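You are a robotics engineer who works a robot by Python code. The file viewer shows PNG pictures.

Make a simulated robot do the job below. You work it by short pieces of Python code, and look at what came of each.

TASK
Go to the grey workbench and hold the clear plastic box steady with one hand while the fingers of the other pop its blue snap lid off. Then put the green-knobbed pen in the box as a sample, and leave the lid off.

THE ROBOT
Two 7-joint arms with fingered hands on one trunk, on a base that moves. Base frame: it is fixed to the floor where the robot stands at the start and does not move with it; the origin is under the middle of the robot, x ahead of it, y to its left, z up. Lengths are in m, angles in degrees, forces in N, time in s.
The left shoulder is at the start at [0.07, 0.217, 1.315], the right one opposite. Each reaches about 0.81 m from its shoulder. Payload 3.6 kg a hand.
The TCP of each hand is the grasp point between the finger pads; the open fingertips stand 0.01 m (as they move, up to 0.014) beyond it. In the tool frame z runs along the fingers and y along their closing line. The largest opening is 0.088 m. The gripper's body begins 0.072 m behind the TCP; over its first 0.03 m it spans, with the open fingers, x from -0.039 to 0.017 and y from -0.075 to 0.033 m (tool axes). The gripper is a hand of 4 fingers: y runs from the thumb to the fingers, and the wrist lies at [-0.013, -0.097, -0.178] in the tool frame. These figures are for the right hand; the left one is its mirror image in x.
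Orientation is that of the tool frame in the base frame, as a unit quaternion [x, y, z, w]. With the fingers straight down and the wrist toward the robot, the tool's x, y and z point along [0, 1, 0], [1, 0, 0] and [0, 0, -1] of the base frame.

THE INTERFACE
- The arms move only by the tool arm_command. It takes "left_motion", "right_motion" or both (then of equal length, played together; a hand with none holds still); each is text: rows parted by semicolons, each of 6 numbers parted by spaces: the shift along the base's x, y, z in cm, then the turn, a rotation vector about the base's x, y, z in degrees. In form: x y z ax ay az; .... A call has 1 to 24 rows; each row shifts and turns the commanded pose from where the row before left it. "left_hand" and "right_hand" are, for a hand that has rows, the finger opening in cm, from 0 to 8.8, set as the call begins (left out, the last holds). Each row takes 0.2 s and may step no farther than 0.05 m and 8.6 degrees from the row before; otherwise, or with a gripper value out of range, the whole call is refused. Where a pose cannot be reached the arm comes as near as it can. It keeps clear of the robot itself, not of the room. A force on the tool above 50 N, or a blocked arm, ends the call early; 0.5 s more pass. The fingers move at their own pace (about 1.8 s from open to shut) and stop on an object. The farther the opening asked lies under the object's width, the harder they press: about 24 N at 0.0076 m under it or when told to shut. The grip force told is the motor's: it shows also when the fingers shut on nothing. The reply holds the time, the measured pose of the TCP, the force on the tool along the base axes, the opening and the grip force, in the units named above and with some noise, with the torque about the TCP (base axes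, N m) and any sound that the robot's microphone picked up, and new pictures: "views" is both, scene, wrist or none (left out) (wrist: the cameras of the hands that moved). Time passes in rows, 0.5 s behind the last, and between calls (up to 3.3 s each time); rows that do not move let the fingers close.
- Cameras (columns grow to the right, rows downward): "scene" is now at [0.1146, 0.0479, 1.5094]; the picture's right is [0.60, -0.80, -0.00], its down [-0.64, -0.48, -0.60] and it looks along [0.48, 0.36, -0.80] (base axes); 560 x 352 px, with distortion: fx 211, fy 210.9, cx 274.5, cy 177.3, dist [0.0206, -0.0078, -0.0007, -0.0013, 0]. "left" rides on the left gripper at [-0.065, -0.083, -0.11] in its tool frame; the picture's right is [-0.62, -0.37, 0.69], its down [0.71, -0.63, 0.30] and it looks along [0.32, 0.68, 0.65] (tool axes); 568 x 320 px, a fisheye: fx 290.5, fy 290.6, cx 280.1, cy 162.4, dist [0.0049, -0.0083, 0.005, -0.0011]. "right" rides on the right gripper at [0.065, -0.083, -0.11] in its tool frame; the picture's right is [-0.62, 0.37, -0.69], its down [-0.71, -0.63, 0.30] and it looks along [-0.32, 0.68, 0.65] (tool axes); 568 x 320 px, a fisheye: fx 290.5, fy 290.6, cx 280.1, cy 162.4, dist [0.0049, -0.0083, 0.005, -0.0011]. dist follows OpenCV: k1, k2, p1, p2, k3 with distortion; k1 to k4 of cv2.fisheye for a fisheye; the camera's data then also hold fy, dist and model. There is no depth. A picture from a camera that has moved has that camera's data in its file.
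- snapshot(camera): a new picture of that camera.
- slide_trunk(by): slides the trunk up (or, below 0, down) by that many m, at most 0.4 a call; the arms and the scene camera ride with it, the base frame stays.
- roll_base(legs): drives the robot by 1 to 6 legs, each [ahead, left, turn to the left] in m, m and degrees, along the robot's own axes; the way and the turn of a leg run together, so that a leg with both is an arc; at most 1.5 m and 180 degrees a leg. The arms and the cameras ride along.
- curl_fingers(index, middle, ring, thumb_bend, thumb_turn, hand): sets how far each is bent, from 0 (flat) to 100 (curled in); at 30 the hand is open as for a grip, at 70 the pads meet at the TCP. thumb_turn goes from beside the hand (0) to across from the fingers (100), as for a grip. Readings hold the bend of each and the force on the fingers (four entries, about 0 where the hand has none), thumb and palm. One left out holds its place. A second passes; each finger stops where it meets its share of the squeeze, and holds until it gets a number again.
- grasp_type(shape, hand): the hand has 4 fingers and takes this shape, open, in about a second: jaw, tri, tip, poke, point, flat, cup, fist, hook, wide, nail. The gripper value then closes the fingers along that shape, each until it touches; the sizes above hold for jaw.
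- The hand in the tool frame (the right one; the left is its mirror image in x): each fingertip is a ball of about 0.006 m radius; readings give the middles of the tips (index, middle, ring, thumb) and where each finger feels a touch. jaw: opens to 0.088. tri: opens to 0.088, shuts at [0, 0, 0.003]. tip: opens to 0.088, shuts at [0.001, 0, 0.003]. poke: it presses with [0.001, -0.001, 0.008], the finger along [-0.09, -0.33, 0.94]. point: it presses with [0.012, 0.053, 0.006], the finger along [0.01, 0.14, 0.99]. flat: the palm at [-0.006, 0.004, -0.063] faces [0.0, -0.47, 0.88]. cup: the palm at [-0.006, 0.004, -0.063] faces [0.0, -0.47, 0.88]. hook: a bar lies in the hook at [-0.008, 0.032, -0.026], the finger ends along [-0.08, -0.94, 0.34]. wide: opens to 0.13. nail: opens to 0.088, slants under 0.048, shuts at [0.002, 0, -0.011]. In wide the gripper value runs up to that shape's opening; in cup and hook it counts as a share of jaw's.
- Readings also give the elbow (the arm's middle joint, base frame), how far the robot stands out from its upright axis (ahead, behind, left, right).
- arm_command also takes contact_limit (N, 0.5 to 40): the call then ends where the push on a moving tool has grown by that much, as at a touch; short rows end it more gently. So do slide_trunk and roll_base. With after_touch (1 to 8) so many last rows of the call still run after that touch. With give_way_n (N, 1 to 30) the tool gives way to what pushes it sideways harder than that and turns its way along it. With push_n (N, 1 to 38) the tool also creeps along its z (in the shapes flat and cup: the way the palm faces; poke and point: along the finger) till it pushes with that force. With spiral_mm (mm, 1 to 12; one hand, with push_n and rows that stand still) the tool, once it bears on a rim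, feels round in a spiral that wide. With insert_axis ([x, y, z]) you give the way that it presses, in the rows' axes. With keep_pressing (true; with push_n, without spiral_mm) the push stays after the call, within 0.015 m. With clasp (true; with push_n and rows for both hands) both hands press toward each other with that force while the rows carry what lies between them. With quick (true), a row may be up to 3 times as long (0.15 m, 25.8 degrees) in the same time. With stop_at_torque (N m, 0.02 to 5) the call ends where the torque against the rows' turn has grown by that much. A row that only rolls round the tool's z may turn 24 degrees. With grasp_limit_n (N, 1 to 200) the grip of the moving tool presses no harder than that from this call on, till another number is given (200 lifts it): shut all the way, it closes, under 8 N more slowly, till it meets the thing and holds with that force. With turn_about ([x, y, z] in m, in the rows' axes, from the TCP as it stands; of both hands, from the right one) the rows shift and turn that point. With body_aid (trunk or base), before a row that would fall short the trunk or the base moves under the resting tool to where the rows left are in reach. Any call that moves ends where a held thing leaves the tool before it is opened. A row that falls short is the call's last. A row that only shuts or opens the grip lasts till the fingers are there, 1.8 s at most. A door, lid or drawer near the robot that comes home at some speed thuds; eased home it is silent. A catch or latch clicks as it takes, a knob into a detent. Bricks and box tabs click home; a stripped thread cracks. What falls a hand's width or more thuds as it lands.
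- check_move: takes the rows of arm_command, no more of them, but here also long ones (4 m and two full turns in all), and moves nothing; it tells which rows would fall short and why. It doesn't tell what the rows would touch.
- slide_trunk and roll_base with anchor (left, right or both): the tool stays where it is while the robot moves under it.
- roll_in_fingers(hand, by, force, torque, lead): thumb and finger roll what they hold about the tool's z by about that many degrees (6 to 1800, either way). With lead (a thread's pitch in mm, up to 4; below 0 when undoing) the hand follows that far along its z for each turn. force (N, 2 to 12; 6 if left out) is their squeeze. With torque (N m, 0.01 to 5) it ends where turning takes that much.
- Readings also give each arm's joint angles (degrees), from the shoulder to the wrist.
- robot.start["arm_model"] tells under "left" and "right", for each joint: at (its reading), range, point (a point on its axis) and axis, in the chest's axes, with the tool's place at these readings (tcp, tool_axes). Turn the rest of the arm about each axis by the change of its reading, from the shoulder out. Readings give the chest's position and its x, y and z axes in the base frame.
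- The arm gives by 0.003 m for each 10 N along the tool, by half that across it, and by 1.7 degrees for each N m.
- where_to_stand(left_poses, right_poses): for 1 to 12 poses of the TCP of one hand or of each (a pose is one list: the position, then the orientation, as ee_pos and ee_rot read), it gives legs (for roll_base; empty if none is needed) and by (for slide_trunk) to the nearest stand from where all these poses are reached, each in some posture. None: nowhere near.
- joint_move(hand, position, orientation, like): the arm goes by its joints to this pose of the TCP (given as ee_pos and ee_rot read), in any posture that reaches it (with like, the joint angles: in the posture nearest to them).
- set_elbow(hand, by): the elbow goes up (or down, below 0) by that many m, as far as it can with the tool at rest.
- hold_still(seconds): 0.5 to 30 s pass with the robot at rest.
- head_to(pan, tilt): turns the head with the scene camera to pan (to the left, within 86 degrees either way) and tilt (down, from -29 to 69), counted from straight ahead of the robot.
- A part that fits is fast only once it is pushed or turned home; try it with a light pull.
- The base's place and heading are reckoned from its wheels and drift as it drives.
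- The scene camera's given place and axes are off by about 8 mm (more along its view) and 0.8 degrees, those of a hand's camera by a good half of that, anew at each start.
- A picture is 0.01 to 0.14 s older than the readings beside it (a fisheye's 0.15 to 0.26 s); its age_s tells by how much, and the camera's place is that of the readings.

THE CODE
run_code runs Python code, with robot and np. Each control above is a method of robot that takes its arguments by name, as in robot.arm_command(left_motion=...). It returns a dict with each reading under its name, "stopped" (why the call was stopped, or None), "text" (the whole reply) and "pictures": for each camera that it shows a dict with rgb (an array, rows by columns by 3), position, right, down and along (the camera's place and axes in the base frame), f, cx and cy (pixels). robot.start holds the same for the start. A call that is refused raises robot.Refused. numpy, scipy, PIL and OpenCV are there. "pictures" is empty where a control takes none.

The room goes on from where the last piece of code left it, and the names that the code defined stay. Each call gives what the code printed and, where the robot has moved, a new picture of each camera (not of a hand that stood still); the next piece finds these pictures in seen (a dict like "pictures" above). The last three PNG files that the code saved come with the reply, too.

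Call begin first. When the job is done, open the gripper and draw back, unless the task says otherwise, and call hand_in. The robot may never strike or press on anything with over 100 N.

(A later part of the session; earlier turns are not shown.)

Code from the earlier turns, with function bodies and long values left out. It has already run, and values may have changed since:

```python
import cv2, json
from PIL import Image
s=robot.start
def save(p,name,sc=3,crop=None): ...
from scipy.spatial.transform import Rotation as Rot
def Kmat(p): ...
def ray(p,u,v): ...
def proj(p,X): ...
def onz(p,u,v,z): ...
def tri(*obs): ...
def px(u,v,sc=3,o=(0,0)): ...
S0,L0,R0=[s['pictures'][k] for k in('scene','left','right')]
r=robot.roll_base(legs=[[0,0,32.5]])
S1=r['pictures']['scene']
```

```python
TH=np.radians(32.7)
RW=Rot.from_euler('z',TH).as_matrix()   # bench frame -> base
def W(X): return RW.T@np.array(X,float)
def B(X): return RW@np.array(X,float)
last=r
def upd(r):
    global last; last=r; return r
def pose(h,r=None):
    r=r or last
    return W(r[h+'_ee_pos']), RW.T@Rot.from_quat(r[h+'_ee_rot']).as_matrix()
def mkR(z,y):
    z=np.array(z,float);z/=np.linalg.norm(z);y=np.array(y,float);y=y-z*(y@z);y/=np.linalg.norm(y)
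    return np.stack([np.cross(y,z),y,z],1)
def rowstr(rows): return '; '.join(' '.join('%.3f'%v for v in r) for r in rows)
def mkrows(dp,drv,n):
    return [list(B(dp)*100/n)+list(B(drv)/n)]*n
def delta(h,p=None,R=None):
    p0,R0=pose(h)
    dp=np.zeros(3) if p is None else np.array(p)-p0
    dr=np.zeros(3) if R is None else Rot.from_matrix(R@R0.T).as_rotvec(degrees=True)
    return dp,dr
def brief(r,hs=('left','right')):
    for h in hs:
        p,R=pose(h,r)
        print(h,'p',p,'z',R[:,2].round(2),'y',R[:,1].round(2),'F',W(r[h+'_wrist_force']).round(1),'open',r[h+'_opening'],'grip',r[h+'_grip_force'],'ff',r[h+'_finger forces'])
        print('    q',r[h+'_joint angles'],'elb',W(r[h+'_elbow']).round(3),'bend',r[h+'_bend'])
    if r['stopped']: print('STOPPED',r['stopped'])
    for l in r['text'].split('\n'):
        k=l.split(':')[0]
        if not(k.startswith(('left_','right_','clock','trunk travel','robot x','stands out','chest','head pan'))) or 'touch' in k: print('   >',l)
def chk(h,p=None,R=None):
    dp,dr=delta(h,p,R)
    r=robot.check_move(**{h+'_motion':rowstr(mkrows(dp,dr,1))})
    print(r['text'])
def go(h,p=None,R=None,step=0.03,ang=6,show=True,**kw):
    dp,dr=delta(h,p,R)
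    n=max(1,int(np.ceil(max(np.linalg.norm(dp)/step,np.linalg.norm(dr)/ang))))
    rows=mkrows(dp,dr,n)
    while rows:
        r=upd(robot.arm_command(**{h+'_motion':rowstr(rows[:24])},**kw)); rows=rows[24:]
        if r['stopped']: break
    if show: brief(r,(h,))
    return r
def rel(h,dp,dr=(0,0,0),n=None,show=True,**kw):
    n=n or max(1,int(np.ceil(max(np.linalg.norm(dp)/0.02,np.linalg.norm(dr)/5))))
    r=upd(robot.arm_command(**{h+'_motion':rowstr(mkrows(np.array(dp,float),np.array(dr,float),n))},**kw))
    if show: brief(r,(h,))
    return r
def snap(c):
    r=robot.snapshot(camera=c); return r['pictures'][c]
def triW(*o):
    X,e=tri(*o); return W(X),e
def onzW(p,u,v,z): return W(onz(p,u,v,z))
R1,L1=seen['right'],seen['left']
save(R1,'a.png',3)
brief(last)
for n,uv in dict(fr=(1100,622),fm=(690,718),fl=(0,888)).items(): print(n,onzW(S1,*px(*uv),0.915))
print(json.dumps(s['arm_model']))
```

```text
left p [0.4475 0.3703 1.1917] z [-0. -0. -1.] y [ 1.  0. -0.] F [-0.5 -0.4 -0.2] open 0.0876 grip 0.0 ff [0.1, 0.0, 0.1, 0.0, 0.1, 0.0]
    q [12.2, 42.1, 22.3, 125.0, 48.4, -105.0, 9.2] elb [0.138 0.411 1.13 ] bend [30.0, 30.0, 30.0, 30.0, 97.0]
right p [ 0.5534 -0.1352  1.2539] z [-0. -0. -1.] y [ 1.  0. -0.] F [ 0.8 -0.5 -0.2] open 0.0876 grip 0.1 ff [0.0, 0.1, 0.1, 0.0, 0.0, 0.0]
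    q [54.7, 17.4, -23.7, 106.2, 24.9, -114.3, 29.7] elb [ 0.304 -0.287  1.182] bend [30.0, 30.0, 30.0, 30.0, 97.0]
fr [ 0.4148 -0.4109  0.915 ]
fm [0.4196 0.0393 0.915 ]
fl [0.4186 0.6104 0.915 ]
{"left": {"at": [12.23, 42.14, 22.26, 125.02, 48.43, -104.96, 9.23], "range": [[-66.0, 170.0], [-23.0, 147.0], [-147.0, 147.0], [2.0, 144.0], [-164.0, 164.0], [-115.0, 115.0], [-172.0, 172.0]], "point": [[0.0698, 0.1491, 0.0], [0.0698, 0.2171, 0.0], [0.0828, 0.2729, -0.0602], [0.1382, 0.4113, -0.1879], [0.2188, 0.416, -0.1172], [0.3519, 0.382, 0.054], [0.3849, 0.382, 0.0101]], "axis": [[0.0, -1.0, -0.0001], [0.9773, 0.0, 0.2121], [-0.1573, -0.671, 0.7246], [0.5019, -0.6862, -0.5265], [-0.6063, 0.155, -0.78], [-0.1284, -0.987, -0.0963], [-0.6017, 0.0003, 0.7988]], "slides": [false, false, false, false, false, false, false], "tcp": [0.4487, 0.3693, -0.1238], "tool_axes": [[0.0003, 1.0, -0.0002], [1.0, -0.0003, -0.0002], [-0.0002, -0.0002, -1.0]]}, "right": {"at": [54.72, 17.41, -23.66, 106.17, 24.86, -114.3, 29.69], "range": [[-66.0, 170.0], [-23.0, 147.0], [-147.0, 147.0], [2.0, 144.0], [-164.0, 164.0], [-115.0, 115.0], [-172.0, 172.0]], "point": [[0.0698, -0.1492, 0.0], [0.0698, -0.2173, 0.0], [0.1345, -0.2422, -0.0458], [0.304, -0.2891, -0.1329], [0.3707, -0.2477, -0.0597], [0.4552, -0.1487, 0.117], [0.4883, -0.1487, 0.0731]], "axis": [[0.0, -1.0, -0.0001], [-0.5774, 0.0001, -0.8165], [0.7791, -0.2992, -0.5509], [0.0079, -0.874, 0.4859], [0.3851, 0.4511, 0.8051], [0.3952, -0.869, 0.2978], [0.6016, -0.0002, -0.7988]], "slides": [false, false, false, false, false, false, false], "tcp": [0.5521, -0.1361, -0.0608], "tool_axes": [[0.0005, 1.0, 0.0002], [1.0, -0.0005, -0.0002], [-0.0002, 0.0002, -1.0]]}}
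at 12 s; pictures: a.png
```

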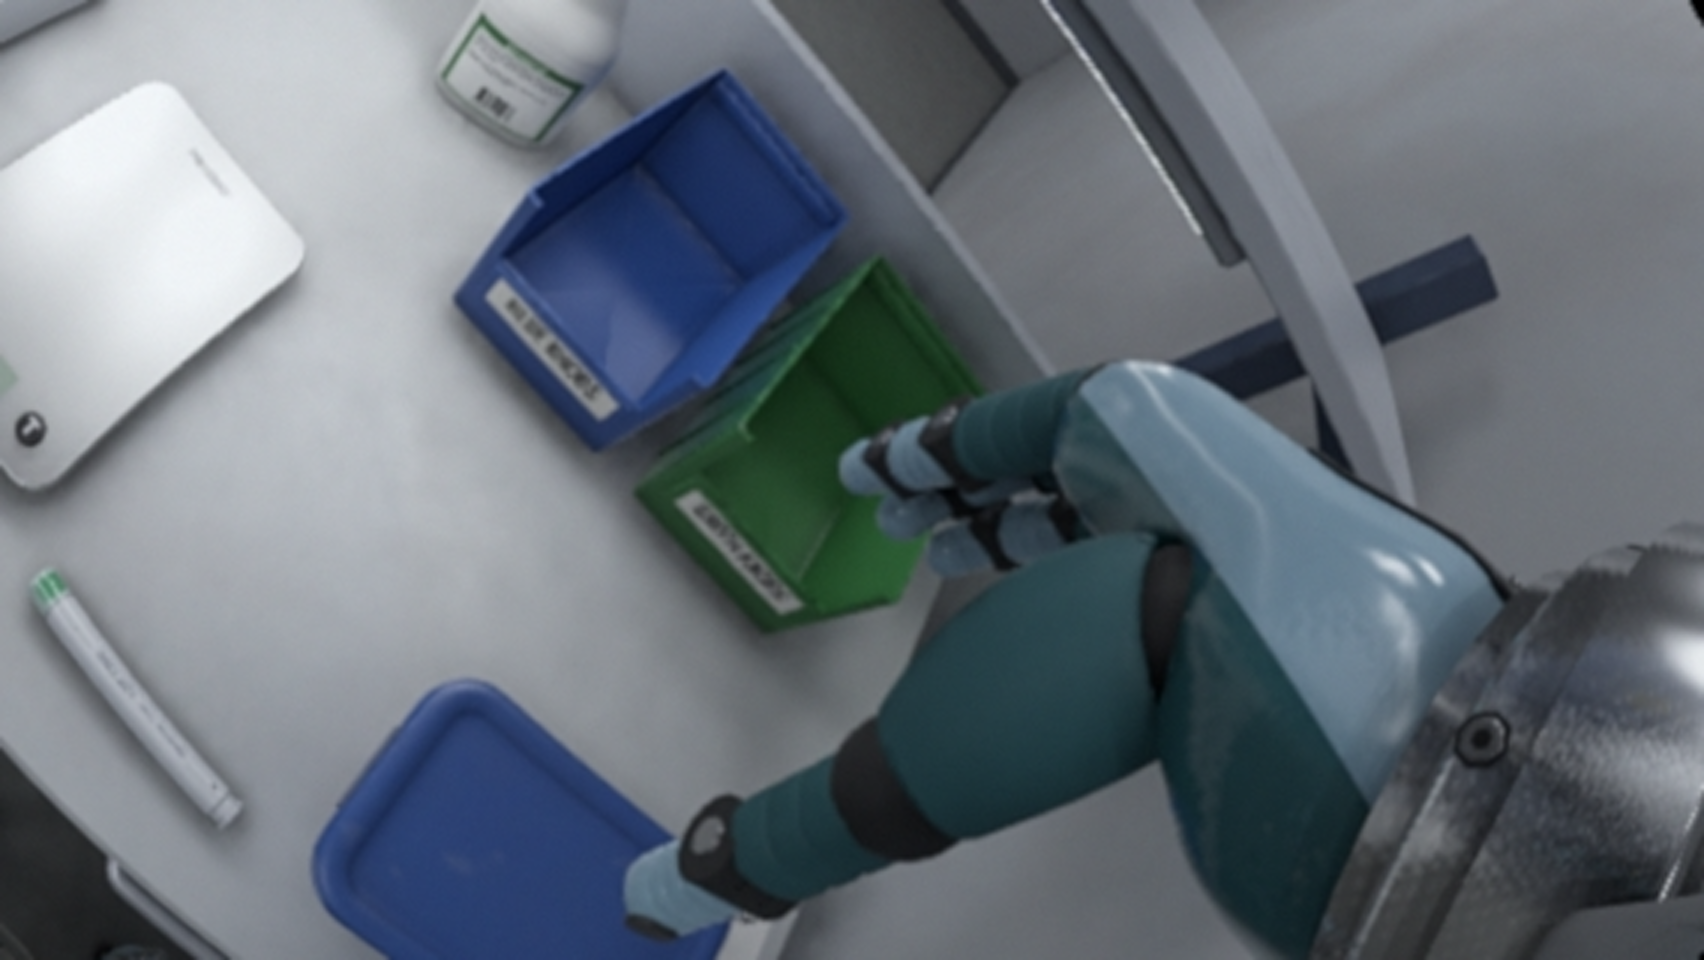

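```python
from scipy.optimize import least_squares
AM=s['arm_model']
def fk(h,q,chest=None):
    m=AM[h]; R=np.eye(3); t=np.zeros(3); pts=[]
    for i in range(7):
        p=np.array(m['point'][i]); ax=np.array(m['axis'][i]); ax=ax/np.linalg.norm(ax)
        pts.append(R@p+t)
        Ri=Rot.from_rotvec(ax*np.radians(q[i]-m['at'][i])).as_matrix()
        t=R@(p-Ri@p)+t; R=R@Ri
    tcp=R@np.array(m['tcp'])+t; Rt=R@np.array(m['tool_axes']).T
    if chest is None: chest=(W(last['chest position']),RW.T@np.array(last['chest axes']).T)
    c,C=chest
    return C@tcp+c, C@Rt, np.array(pts)@C.T+c
def mkchest(a,b,z,yaw=0): return (np.array([a,b,z]),Rot.from_euler('z',yaw,degrees=True).as_matrix())
def iks(h,p,R,chest=None,n=25,seed=0,q0=None):
    rg=np.array(AM[h]['range']); rs=np.random.RandomState(seed); out=[]
    def f(q):
        P,Rr,_=fk(h,q,chest)
        return np.r_[(P-p)*10,Rot.from_matrix(Rr@R.T).as_rotvec()]
    for k in range(n):
        x0=rg[:,0]+(rg[:,1]-rg[:,0])*(0.1+0.8*rs.rand(7)) if (q0 is None or k>0) else np.array(q0,float)
        so=least_squares(f,x0,bounds=(rg[:,0]+3,rg[:,1]-3),max_nfev=60,x_scale=50)
        if np.linalg.norm(so.fun)<0.01:
            pts=fk(h,so.x,chest)[2]; out.append((so.x.round(0),pts[3].round(3),pts[5].round(3)))
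    return out
for h in('left','right'): print(fk(h,last[h+'_joint angles'])[0],pose(h)[0])
# left viewing pose
def Rz(d): return Rot.from_euler('z',d,degrees=True).as_matrix()
def Rax(ax,d): ax=np.array(ax,float); return Rot.from_rotvec(ax/np.linalg.norm(ax)*np.radians(d)).as_matrix()
Rdown=mkR([0,0,-1],[1,0,0])
Rv=Rz(-75)@Rdown
chk('left',[0.50,0.05,1.10],Rv)
chk('right',[0.50,-0.30,1.15],Rdown)
for o in iks('left',np.array([0.50,0.05,1.10]),Rv,n=8): print(o)
```

```text
[0.4485 0.3701 1.1916] [0.4475 0.3703 1.1917]
[ 0.5533 -0.1349  1.2543] [ 0.5534 -0.1352  1.2539]
every row is in reach
left fingertips at the last pose, as now bent (base frame): [[0.427, 0.276, 1.097], [0.437, 0.286, 1.096], [0.446, 0.296, 1.099], [0.357, 0.346, 1.098]]
every row is in reach
right fingertips at the last pose, as now bent (base frame): [[0.62, 0.049, 1.148], [0.629, 0.037, 1.147], [0.636, 0.026, 1.15], [0.54, -0.009, 1.149]]
(array([ 60.,  41., -60., 102., -96.,  68., 156.]), array([0.272, 0.381, 1.217]), array([0.487, 0.147, 1.278]))
(array([ 49.,  34., -45., 102.,  75., -78., -26.]), array([0.264, 0.356, 1.172]), array([0.487, 0.147, 1.278]))
(array([  28.,   -9.,   -5.,  102.,   30., -112.,  -50.]), array([0.225, 0.169, 1.089]), array([0.487, 0.147, 1.278]))
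at 12 s; pictures: scene
```

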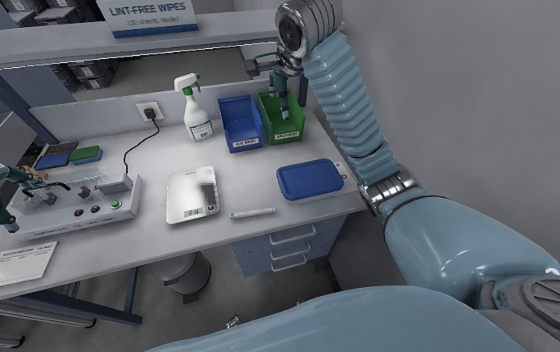

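```python
r=go('right',[0.42,-0.27,1.20],Rz(15)@Rdown)
r=go('left',[0.50,0.05,1.12],Rv)
L2=snap('left');R2=snap('right')
save(L2,'a.png');save(R2,'b.png')
```

```text
right p [ 0.4812 -0.2017  1.2272] z [ 0.  0. -1.] y [0.99 0.15 0.  ] F [-1.1  0.2 -0.2] open 0.0878 grip 0.0 ff [0.0, 0.0, 0.0, 0.0, 0.0, 0.0]
    q [42.6, 46.6, -18.5, 125.5, 52.6, -103.4, 33.1] elb [ 0.224 -0.413  1.191] bend [30.0, 30.0, 30.0, 30.0, 97.0]
STOPPED stopped in row 6 (right hand): the arm was blocked (forearm on something outside); the commanded pose is now the measured one
   > right joints allow a turn about the tool's z of: [150.0, -200.0]
   > the right forearm leant on something, up to 44 N
   > stops so far: 1
   > stopped in row 6 (right hand): the arm was blocked (forearm on something outside); the commanded pose is now the measured one
left p [0.5005 0.0486 1.1225] z [ 0. -0. -1.] y [ 0.26 -0.97  0.  ] F [-0.4 -0.4  0.4] open 0.0876 grip 0.0 ff [0.1, 0.0, 0.0, 0.0, 0.1, 0.1]
    q [41.4, 21.8, -30.2, 101.7, 64.3, -92.4, -28.3] elb [0.261 0.306 1.132] bend [30.0, 30.0, 30.0, 30.0, 97.0]
   > left joints allow a turn about the tool's z of: [150.0, -90.0]
   > the right forearm leant on something, up to 10 N
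   > stops so far: 1
at 17 s; pictures: scene, right, left, a.png, b.png
```

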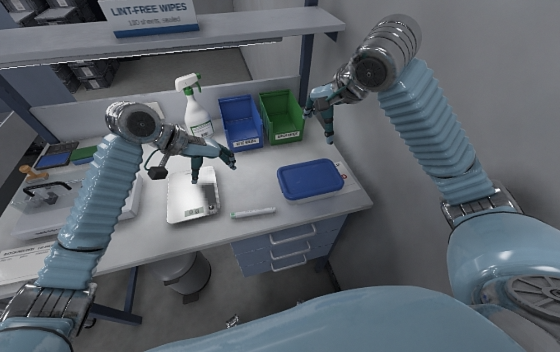

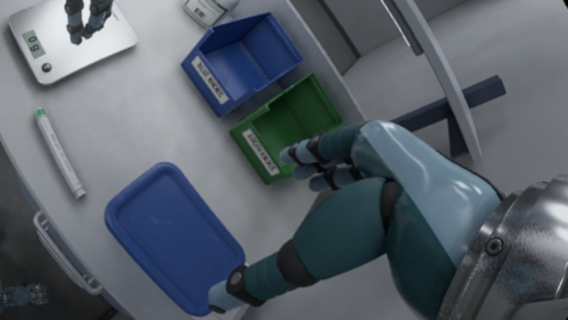

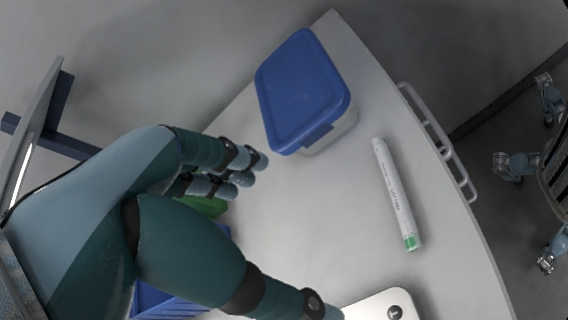

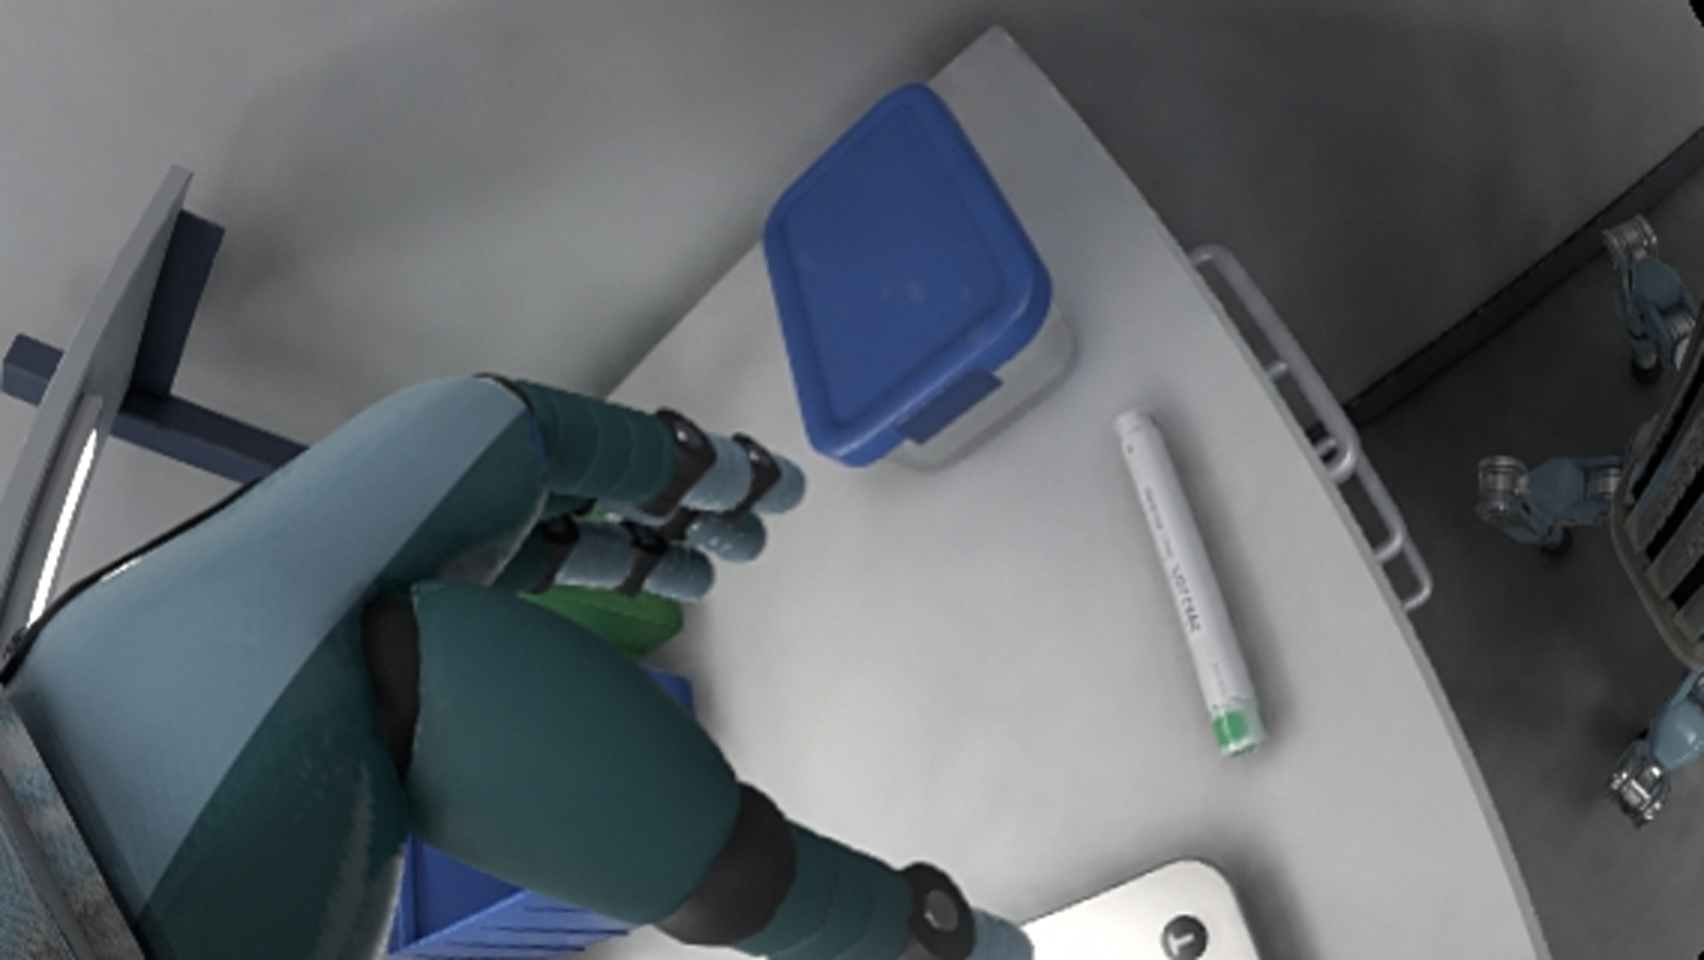

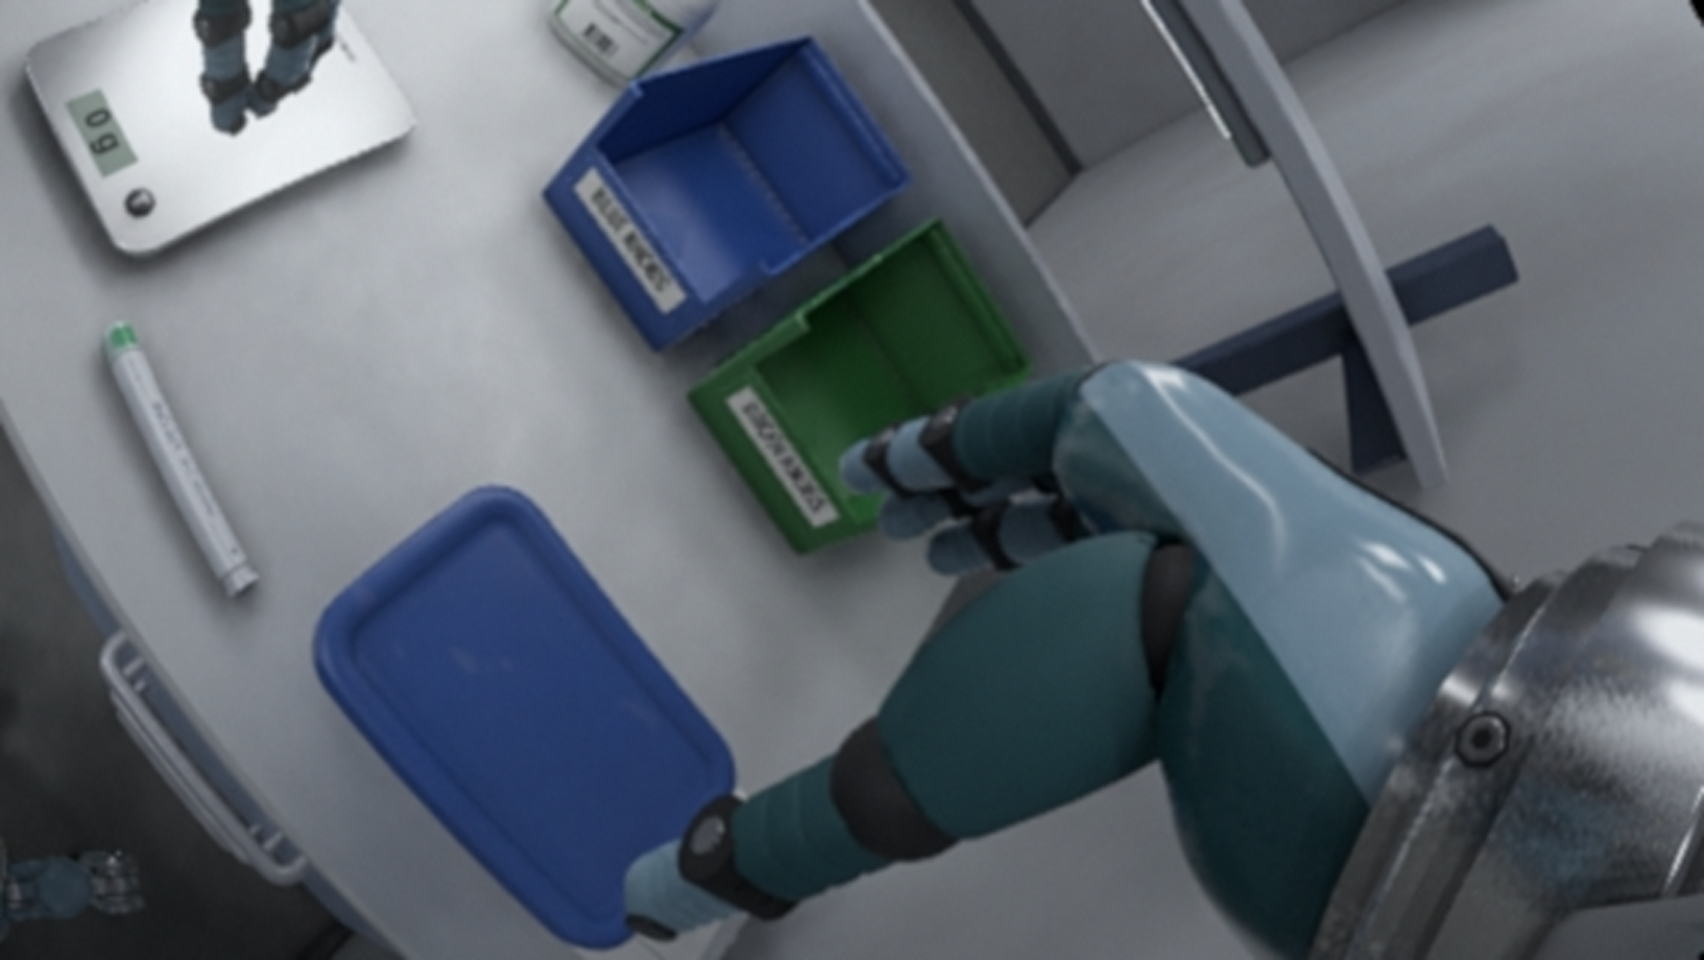

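```python
r=upd(robot.roll_base(legs=[[0,0.08,0]])); brief(r); print(r['robot x, y, heading'],r['stands out'])
r=upd(robot.set_elbow(hand='right',by=-0.08)); brief(r,('right',)); print(r['stands out'])
```

```text
left p [0.5001 0.1237 1.1213] z [ 0. -0. -1.] y [ 0.26 -0.97  0.  ] F [-1.1 -0.5 -0.2] open 0.0876 grip 0.1 ff [0.1, 0.0, 0.0, 0.1, 0.0, 0.1]
    q [41.4, 21.8, -30.3, 101.7, 64.3, -92.3, -28.4] elb [0.264 0.39  1.135] bend [30.0, 30.0, 30.0, 30.0, 97.0]
right p [ 0.4803 -0.1265  1.2265] z [ 0.01  0.   -1.  ] y [0.99 0.15 0.01] F [-0.7  0.1  0.4] open 0.0878 grip 0.0 ff [0.0, 0.1, 0.1, 0.0, 0.1, 0.0]
    q [42.7, 46.5, -18.5, 125.5, 52.6, -103.5, 33.1] elb [ 0.225 -0.333  1.188] bend [30.0, 30.0, 30.0, 30.0, 97.0]
   > the right forearm leant on something, up to 8 N
   > stops so far: 1
[-0.0446, 0.0674, 33.0] [0.548, 0.318, 0.378, 0.492]
right p [ 0.4811 -0.1257  1.2257] z [ 0.01  0.   -1.  ] y [0.99 0.15 0.01] F [ 0.1  0.4 -0.4] open 0.0878 grip 0.1 ff [0.1, 0.0, 0.1, 0.1, 0.0, 0.0]
    q [37.3, 28.8, -8.4, 125.5, 37.6, -114.9, 21.2] elb [ 0.242 -0.265  1.136] bend [30.0, 30.0, 30.0, 30.0, 97.0]
   > right hand out of reach, approached as far as the arm can: row 1
   > stops so far: 1
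[0.549, 0.318, 0.379, 0.418]
at 21 s; pictures: scene, right, left
```

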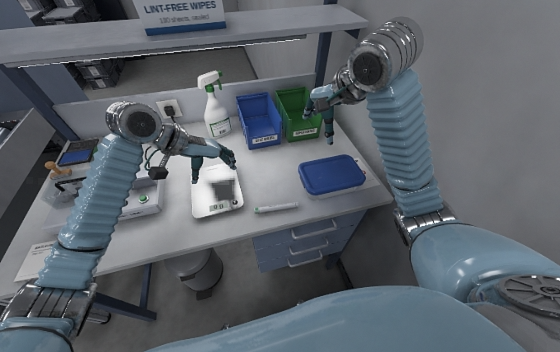

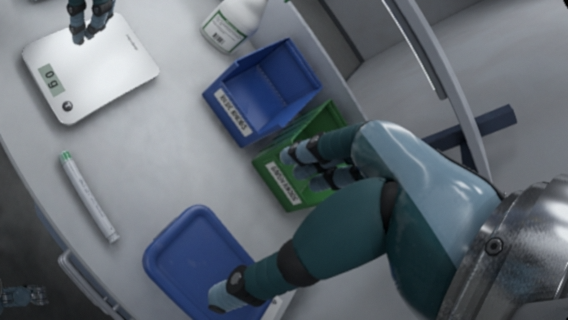

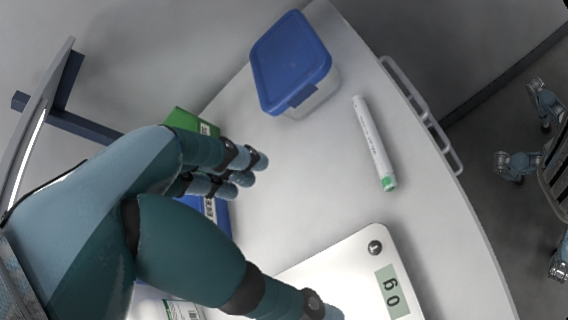

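```python
def Rpd(yaw,tilt): # palm-down family: tilt 0 = fingers straight down, 90 = fingers ahead; yaw = heading of y
    return Rz(yaw)@Rax([0,1,0],-tilt)@Rdown
def campos(h,p,R): return np.array(p)+R@np.array([-0.065 if h=='left' else 0.065,-0.083,-0.11])
Rv=Rpd(-65,40); pv=np.array([0.54,-0.04,1.02])
print(campos('left',pv,Rv), pv+Rv@np.array([0.013,-0.097,-0.178]))
chk('left',pv,Rv)
r=go('left',[0.52,0.04,1.10],Rv)
r=go('left',pv,Rv,step=0.02,contact_limit=6)
L3=snap('left');save(L3,'a.png')
```

```text
[0.4243 0.0542 1.0509] [0.472  0.1365 1.094 ]
every row is in reach
left fingertips at the last pose, as now bent (base frame): [[0.504, 0.234, 1.05], [0.513, 0.245, 1.05], [0.519, 0.258, 1.053], [0.442, 0.279, 0.988]]
left p [0.5194 0.042  1.1005] z [ 0.28 -0.58 -0.76] y [ 0.33 -0.69  0.64] F [0.  0.  0.2] open 0.0876 grip 0.1 ff [0.1, 0.1, 0.1, 0.0, 0.0, 0.1]
    q [16.9, 12.8, -22.4, 105.1, 67.9, -52.7, -43.8] elb [0.174 0.347 1.061] bend [30.0, 30.0, 30.0, 30.0, 97.0]
   > left joints allow a turn about the tool's z of: [160.0, -40.0]
   > stops so far: 1
left p [ 0.5401 -0.0407  1.0188] z [ 0.27 -0.58 -0.76] y [ 0.32 -0.69  0.64] F [-1.1 -0.1 -0.4] open 0.0876 grip 0.0 ff [0.1, 0.1, 0.0, 0.0, 0.1, 0.0]
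    q [26.9, 11.2, -42.0, 83.9, 77.4, -32.5, -53.1] elb [0.212 0.334 1.081] bend [30.0, 30.0, 30.0, 30.0, 97.0]
   > left joints allow a turn about the tool's z of: [150.0, -30.0]
   > stops so far: 1
at 29 s; pictures: scene, left, a.png
```

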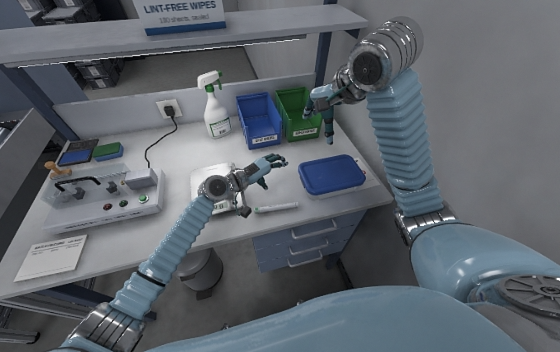

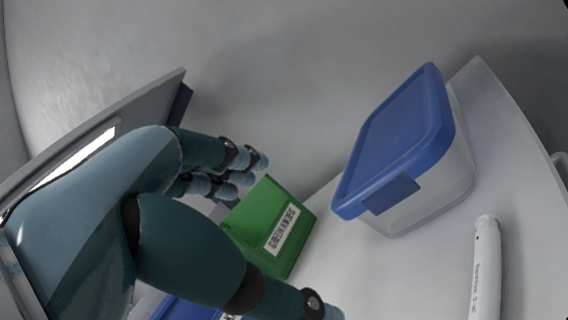

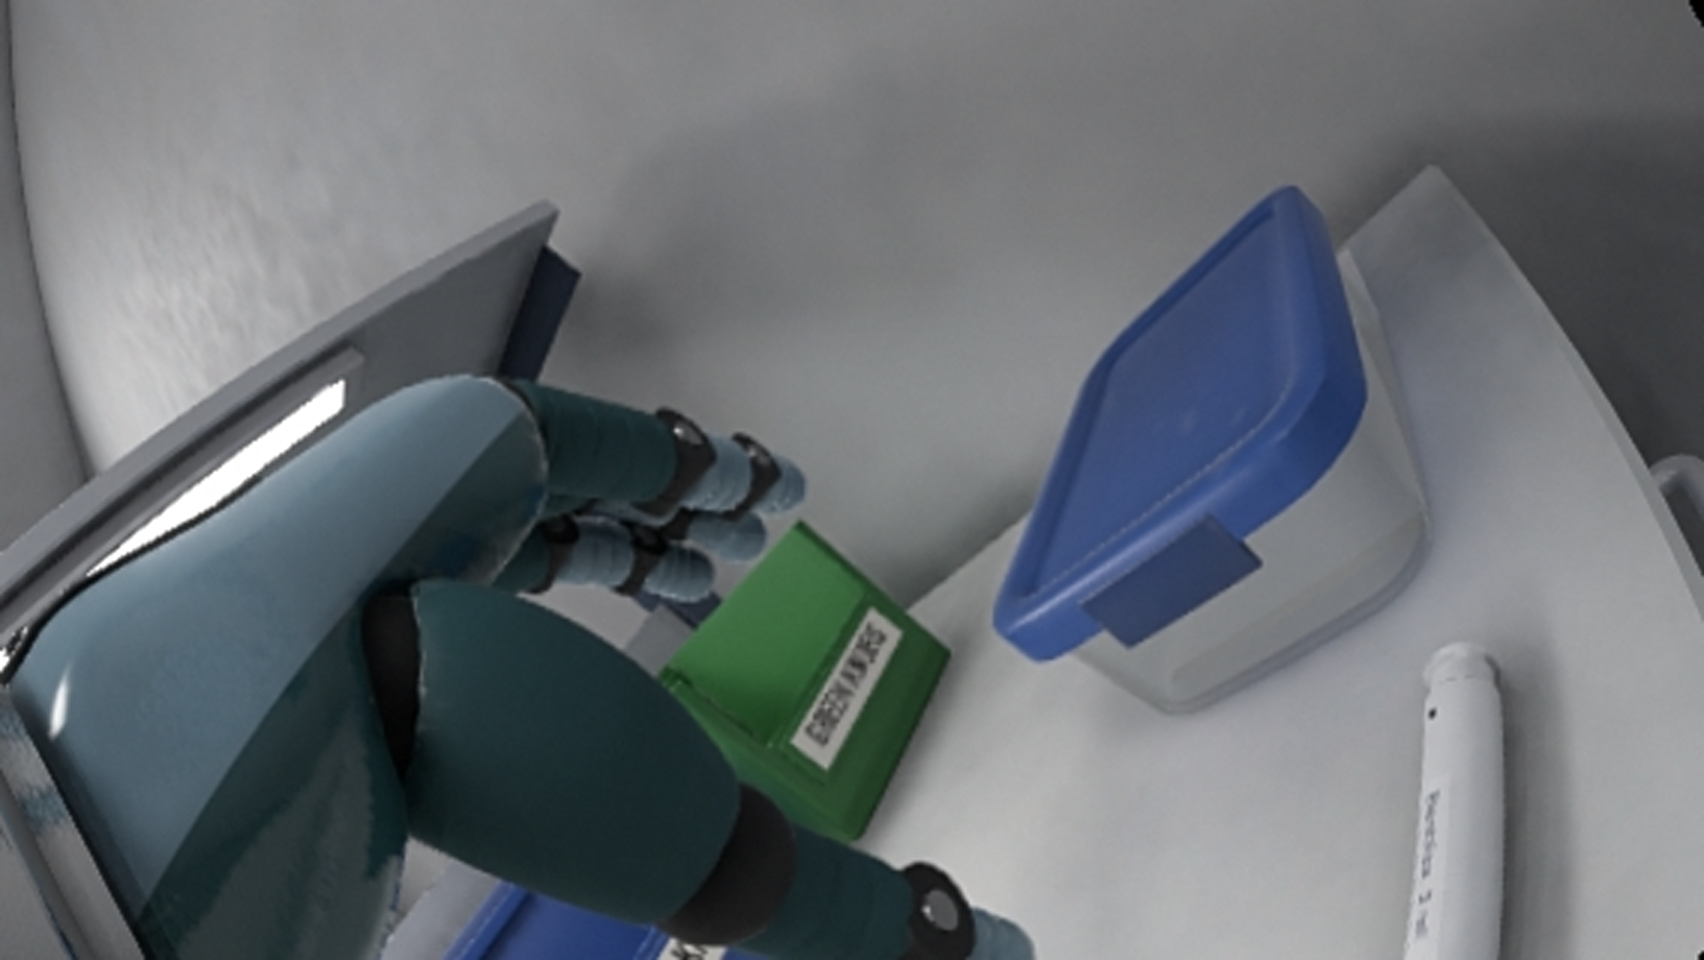

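```python
Rv=Rpd(-25,45); pv=np.array([0.48,-0.14,1.035])
print(campos('left',pv,Rv), pv+Rv@np.array([0.013,-0.097,-0.178]))
chk('left',pv,Rv)
r=go('left',[0.47,-0.04,1.04],Rv,step=0.02)
L4=snap('left');save(L4,'a.png')
r=go('left',pv,Rv,step=0.02,contact_limit=6)
L5=snap('left');save(L5,'b.png')
```

```text
[ 0.3288 -0.1412  1.0541] [ 0.3093 -0.046   1.0923]
every row is in reach
left fingertips at the last pose, as now bent (base frame): [[0.516, 0.141, 1.069], [0.515, 0.155, 1.069], [0.511, 0.169, 1.071], [0.445, 0.137, 1.0]]
left p [ 0.4705 -0.0387  1.0402] z [ 0.63 -0.3  -0.71] y [ 0.65 -0.3   0.7 ] F [ 0.9 -0.2 -0.4] open 0.0876 grip 0.1 ff [0.1, 0.0, 0.0, 0.0, 0.1, 0.0]
    q [48.6, 22.5, -91.5, 109.3, 145.9, 62.9, -90.4] elb [0.272 0.377 1.14 ] bend [30.0, 30.0, 30.0, 30.0, 97.0]
   > left joints allow a turn about the tool's z of: [140.0, -70.0]
   > stops so far: 1
left p [ 0.478  -0.1403  1.036 ] z [ 0.65 -0.3  -0.7 ] y [ 0.64 -0.3   0.71] F [ 0.2  0.6 -0.6] open 0.0876 grip 0.0 ff [0.0, 0.0, 0.0, 0.0, 0.1, 0.0]
    q [48.0, 0.9, -91.2, 87.4, 145.1, 62.9, -90.4] elb [0.273 0.272 1.131] bend [30.0, 30.0, 30.0, 30.0, 97.0]
   > left joints allow a turn about the tool's z of: [100.0, -20.0]
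   > stops so far: 1
at 37 s; pictures: scene, left, a.png, b.png
```

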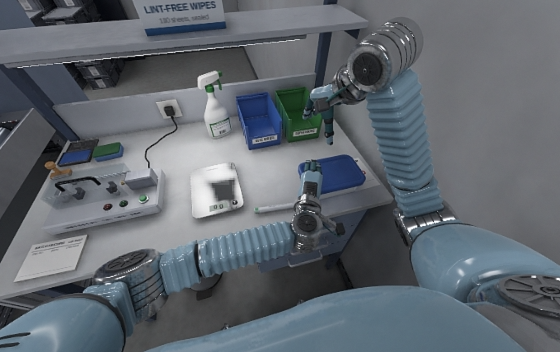

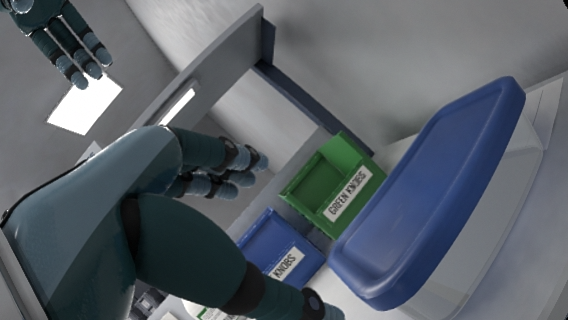

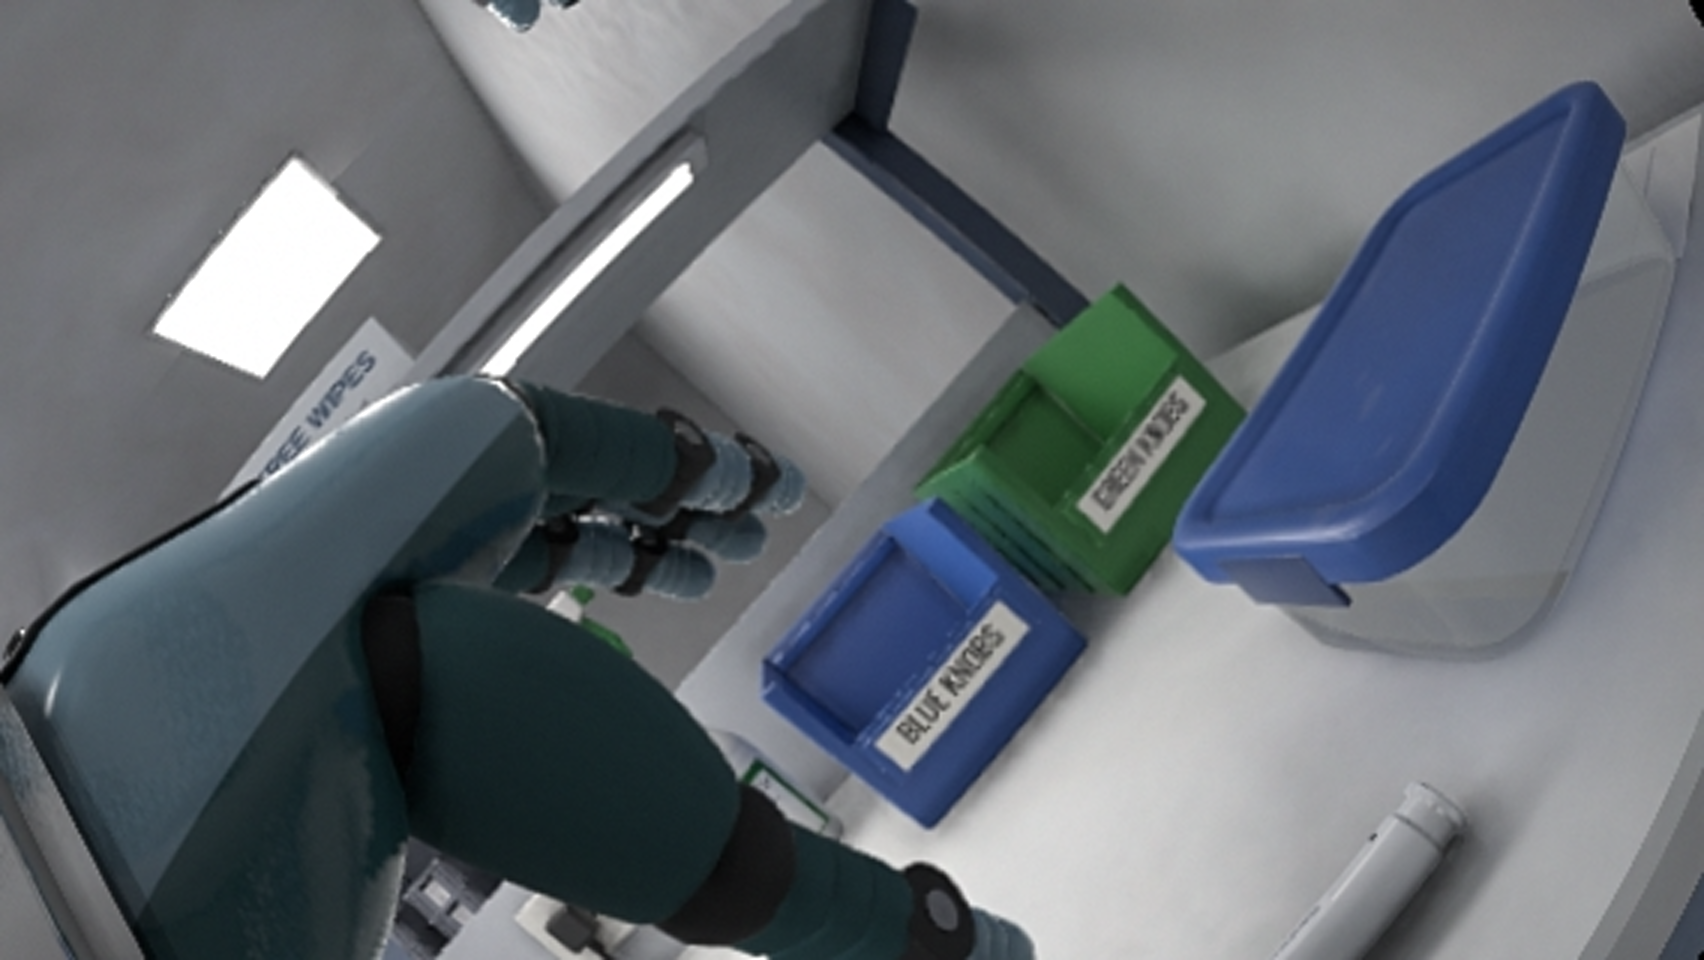

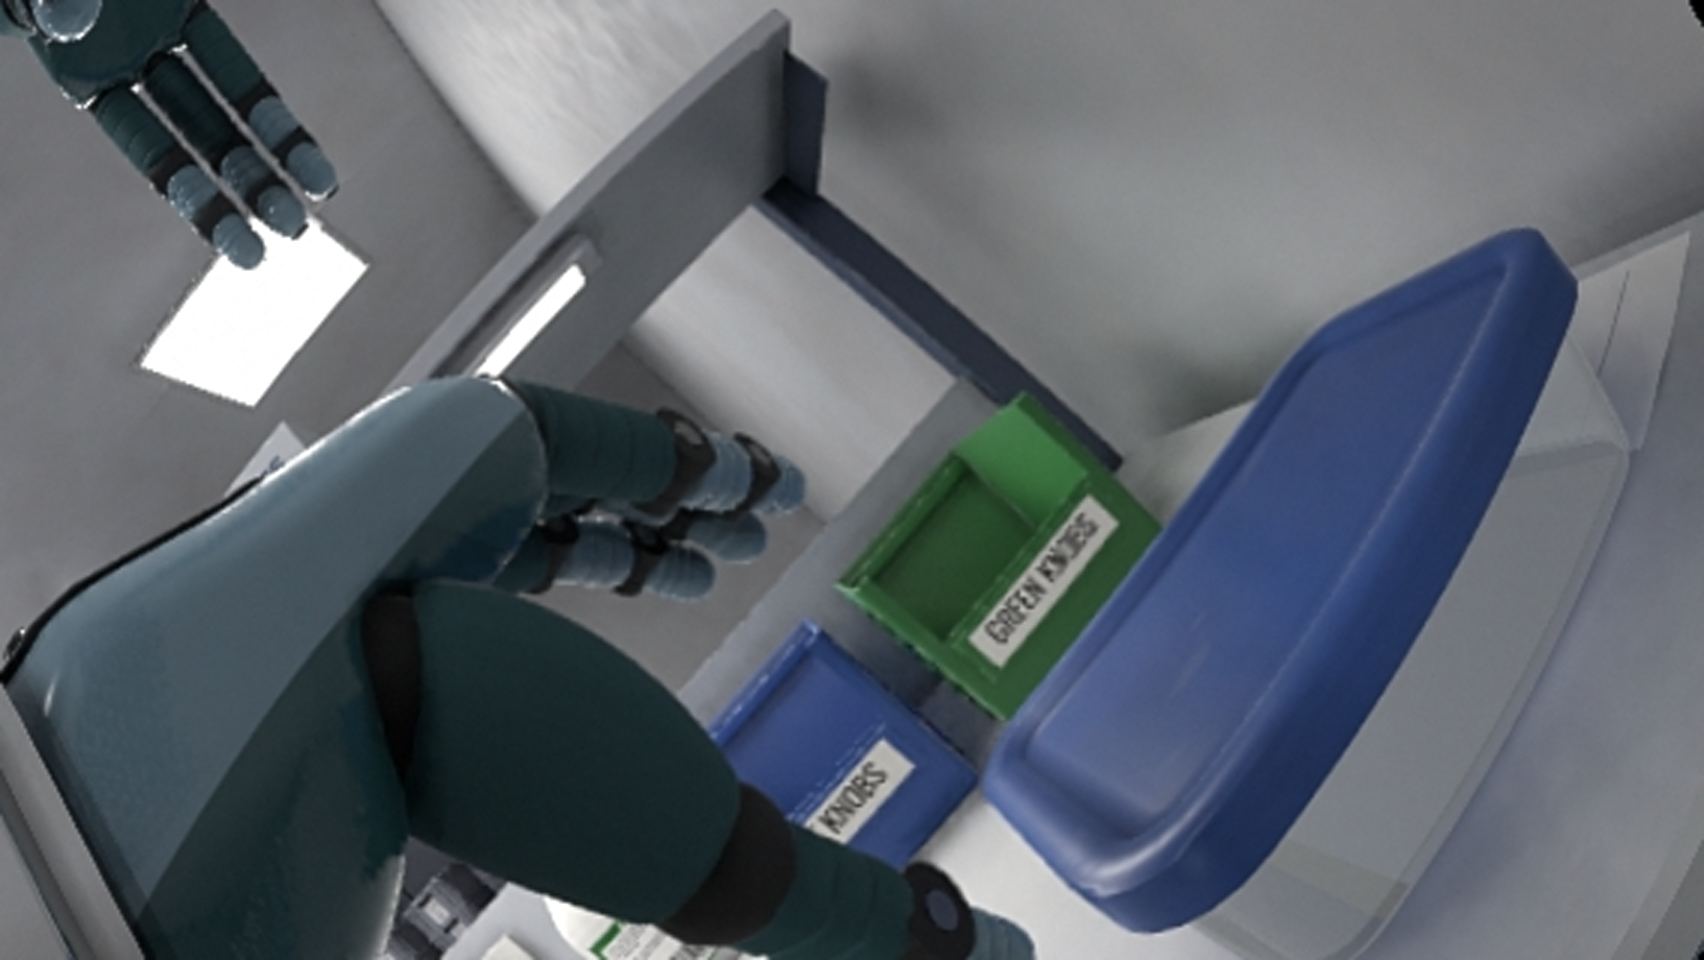

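```python
for n,a,b,c in [('tf',(1212,516),(1302,558),(976,368)),('bf',(1262,564),(1350,604),(1002,383)),('bb',(1131,648),(1258,602),(920,445)),('tb',(1082,606),(1220,562),(898,428))]:
    print(n,triW((L3,*px(*a)),(L4,*px(*b))),triW((L3,*px(*a)),(L4,*px(*b)),(L2,*px(*c))))
print('pen hole',triW((L3,*px(1432,713)),(L4,*px(1372,838)),(L2,*px(1130,449))))
print('paper c',triW((L4,*px(1700,112)),(L5,*px(1690,232))))
print('green bin FR',triW((L3,*px(951,655)),(L4,*px(1246,412))))
print('green bin FL',triW((L3,*px(858,841)),(L4,*px(1125,596))))
print('bench corner',triW((L3,*px(1432,166)),(L2,*px(997,26))))
def blue(p):
    im=p['rgb'].astype(float); return (im[...,2]-im[...,0])/(im.sum(2)+30)
def lidcontour(p,seed,th=0.12,sc=3):
    m=cv2.resize(blue(p).astype(np.float32),None,fx=sc,fy=sc,interpolation=cv2.INTER_CUBIC)>th
    n,lab=cv2.connectedComponents(m.astype(np.uint8))
    mm=(lab==lab[seed[1],seed[0]]).astype(np.uint8)
    c=max(cv2.findContours(mm,cv2.RETR_EXTERNAL,cv2.CHAIN_APPROX_NONE)[0],key=len)[:,0]
    return c
C3=lidcontour(L3,(1200,400));C4=lidcontour(L4,(1400,400));C5=lidcontour(L5,(1300,600));C2=lidcontour(L2,(900,250))
ims=[]
for p,c in((L2,C2),(L3,C3),(L4,C4),(L5,C5)):
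    im=cv2.resize(p['rgb'],None,fx=3,fy=3,interpolation=cv2.INTER_CUBIC); im[c[:,1],c[:,0]]=(255,255,0); ims.append(im[:,750:])
Image.fromarray(np.vstack([np.hstack(ims[:2]),np.hstack(ims[2:])])).save('a.png')
```

```text
tf (array([ 0.5258, -0.1322,  0.9578]), [0.0012, 0.0012]) (array([ 0.5301, -0.1365,  0.9565]), [0.0015, 0.0032, 0.003])
bf (array([ 0.5264, -0.1338,  0.9362]), [0.0015, 0.0015]) (array([ 0.5302, -0.1381,  0.9349]), [0.001, 0.0038, 0.0035])
bb (array([ 0.5767, -0.1324,  0.9368]), [0.0013, 0.0013]) (array([ 0.5818, -0.137 ,  0.9354]), [0.0009, 0.0039, 0.0039])
tb (array([ 0.5772, -0.1329,  0.957 ]), [0.0016, 0.0016]) (array([ 0.5791, -0.1356,  0.957 ]), [0.0006, 0.0033, 0.0031])
pen hole (array([ 0.4959, -0.0853,  0.9083]), [0.0007, 0.0044, 0.0047])
paper c (array([ 0.491 , -0.416 ,  0.8995]), [0.0001, 0.0001])
green bin FR (array([ 0.8295, -0.3145,  0.8962]), [0.0033, 0.0033])
green bin FL (array([ 0.8271, -0.1638,  0.8932]), [0.0015, 0.0015])
bench corner (array([ 0.435 , -0.4579,  0.8873]), [0.001, 0.001])
at 37 s; pictures: a.png
```

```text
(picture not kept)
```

```python
CAMT={'left':(np.array([-0.065,-0.083,-0.11]),)}
def camcorr(p,e):
    # e: rotvec(3, rad) and shift(3) in camera axes
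    M=np.stack([p['right'],p['down'],p['along']],1)
    M2=M@Rot.from_rotvec(e[:3]).as_matrix()
    q=dict(p); q['right'],q['down'],q['along']=M2.T; q['position']=p['position']+M@e[3:6]; return q
def camdirs(p,c):
    M=np.stack([p['right'],p['down'],p['along']],1)
    return np.array([np.linalg.solve(M,ray(p,*px(u,v))[1]) for u,v in c])
def sdf_lid(X,P):
    a,b,yaw,hl,hw,rc,z0,z1,re=P
    c,sn=np.cos(yaw),np.sin(yaw)
    da=X[...,0]-a; db=X[...,1]-b
    u=np.abs(c*da+sn*db)-(hw-rc); v=np.abs(-sn*da+c*db)-(hl-rc)
    d2=np.hypot(np.maximum(u,0),np.maximum(v,0))+np.minimum(np.maximum(u,v),0)-rc
    p=d2+re; q=X[...,2]-z1+re
    top=np.hypot(np.maximum(p,0),np.maximum(q,0))+np.minimum(np.maximum(p,q),0)-re
    q2=z0-X[...,2]
    bot=np.hypot(np.maximum(d2,0),np.maximum(q2,0))+np.minimum(np.maximum(d2,q2),0)
    return np.maximum(top,bot)
def sel(c,f): return np.array([x for x in c[::12] if f(*x)])
obs=[(L2,sel(C2,lambda u,v:not(895<u<1010 and 365<v<460))),(L3,sel(C3,lambda u,v:not(1095<u<1270 and v>535))),(L4,sel(C4,lambda u,v:not(1215<u<1365 and v>560))),(L5,sel(C5,lambda u,v:u>1000 and v>200 and not(u<1012 and v<730)))]
obs=[(p,camdirs(p,c)) for p,c in obs]
tabobs=[[(1212,516),(1302,558),(976,368)],[(1262,564),(1350,604),(1002,383)],[(1131,648),(1258,602),(920,445)],[(1082,606),(1220,562),(898,428)],[(1432,713),(1372,838),(1130,449)]]
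ts=np.arange(0.1,0.55,0.001)
def res(x):
    P=x[:9]; e=x[9:15]; out=[]
    cams=[]
    for i,(p,D) in enumerate(obs):
        q=camcorr(p,e)
        if i==0: q['position']=q['position']+B([x[15],x[16],0])
        cams.append(q)
        M=RW.T@np.stack([q['right'],q['down'],q['along']],1); o=W(q['position'])
        X=o+(D@M.T)[:,None,:]*ts[None,:,None]
        out.append(sdf_lid(X,P).min(1)/0.0007)
    for t in tabobs:
        out.append(np.array(tri((cams[1],*px(*t[0])),(cams[2],*px(*t[1])),(cams[0],*px(*t[2])))[1])*0)
        rr=[ray(cams[k],*px(*uv)) for k,uv in zip((1,2,0),t)]
        A=sum(np.eye(3)-np.outer(d,d) for o,d in rr); bb=sum((np.eye(3)-np.outer(d,d))@o for o,d in rr); X=np.linalg.solve(A,bb)
        for o,d in rr: out.append(((np.eye(3)-np.outer(d,d))@(X-o))/0.0005)
    out.append(e[:3]/0.006);out.append(e[3:]/0.003);out.append(x[15:17]/0.005)
    return np.concatenate(out)
x0=np.r_[0.553,-0.235,0,0.1,0.065,0.025,0.946,0.965,0.005,np.zeros(8)]
so=least_squares(res,x0,x_scale=0.01,loss='soft_l1',diff_step=None)
print(so.x, np.sqrt(np.mean(so.fun**2)))
EL=so.x[9:15]; LID=so.x[:9]
c3,c4,c5=[camcorr(p,EL) for p in(L3,L4,L5)]
for t in tabobs: print(triW((c3,*px(*t[0])),(c4,*px(*t[1]))))
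print('paper c',triW((c4,*px(1700,112)),(c5,*px(1690,232))))
print('green bin FR',triW((c3,*px(951,655)),(c4,*px(1246,412))))
print('green bin FL',triW((c3,*px(858,841)),(c4,*px(1125,596))))
```

```text
[ 0.5469 -0.2439  0.0148  0.1055  0.0695  0.0289  0.9541  0.9715  0.0027 -0.0037  0.0039 -0.0056  0.0009 -0.0102  0.0035 -0.0022  0.0035] 0.46865782241590237
(array([ 0.5205, -0.1379,  0.9654]), [0.0002, 0.0002])
(array([ 0.521 , -0.1395,  0.9443]), [0.0, 0.0])
(array([ 0.5709, -0.1385,  0.9441]), [0.0001, 0.0001])
(array([ 0.5715, -0.1391,  0.9638]), [0.0004, 0.0004])
(array([ 0.4884, -0.0891,  0.918 ]), [0.0, 0.0])
paper c (array([ 0.4917, -0.4237,  0.9071]), [0.0002, 0.0002])
green bin FR (array([ 0.8183, -0.3167,  0.9031]), [0.005, 0.005])
green bin FL (array([ 0.8206, -0.1709,  0.8981]), [0.0, 0.0])
at 37 s; pictures: none, as the robot has not moved
```

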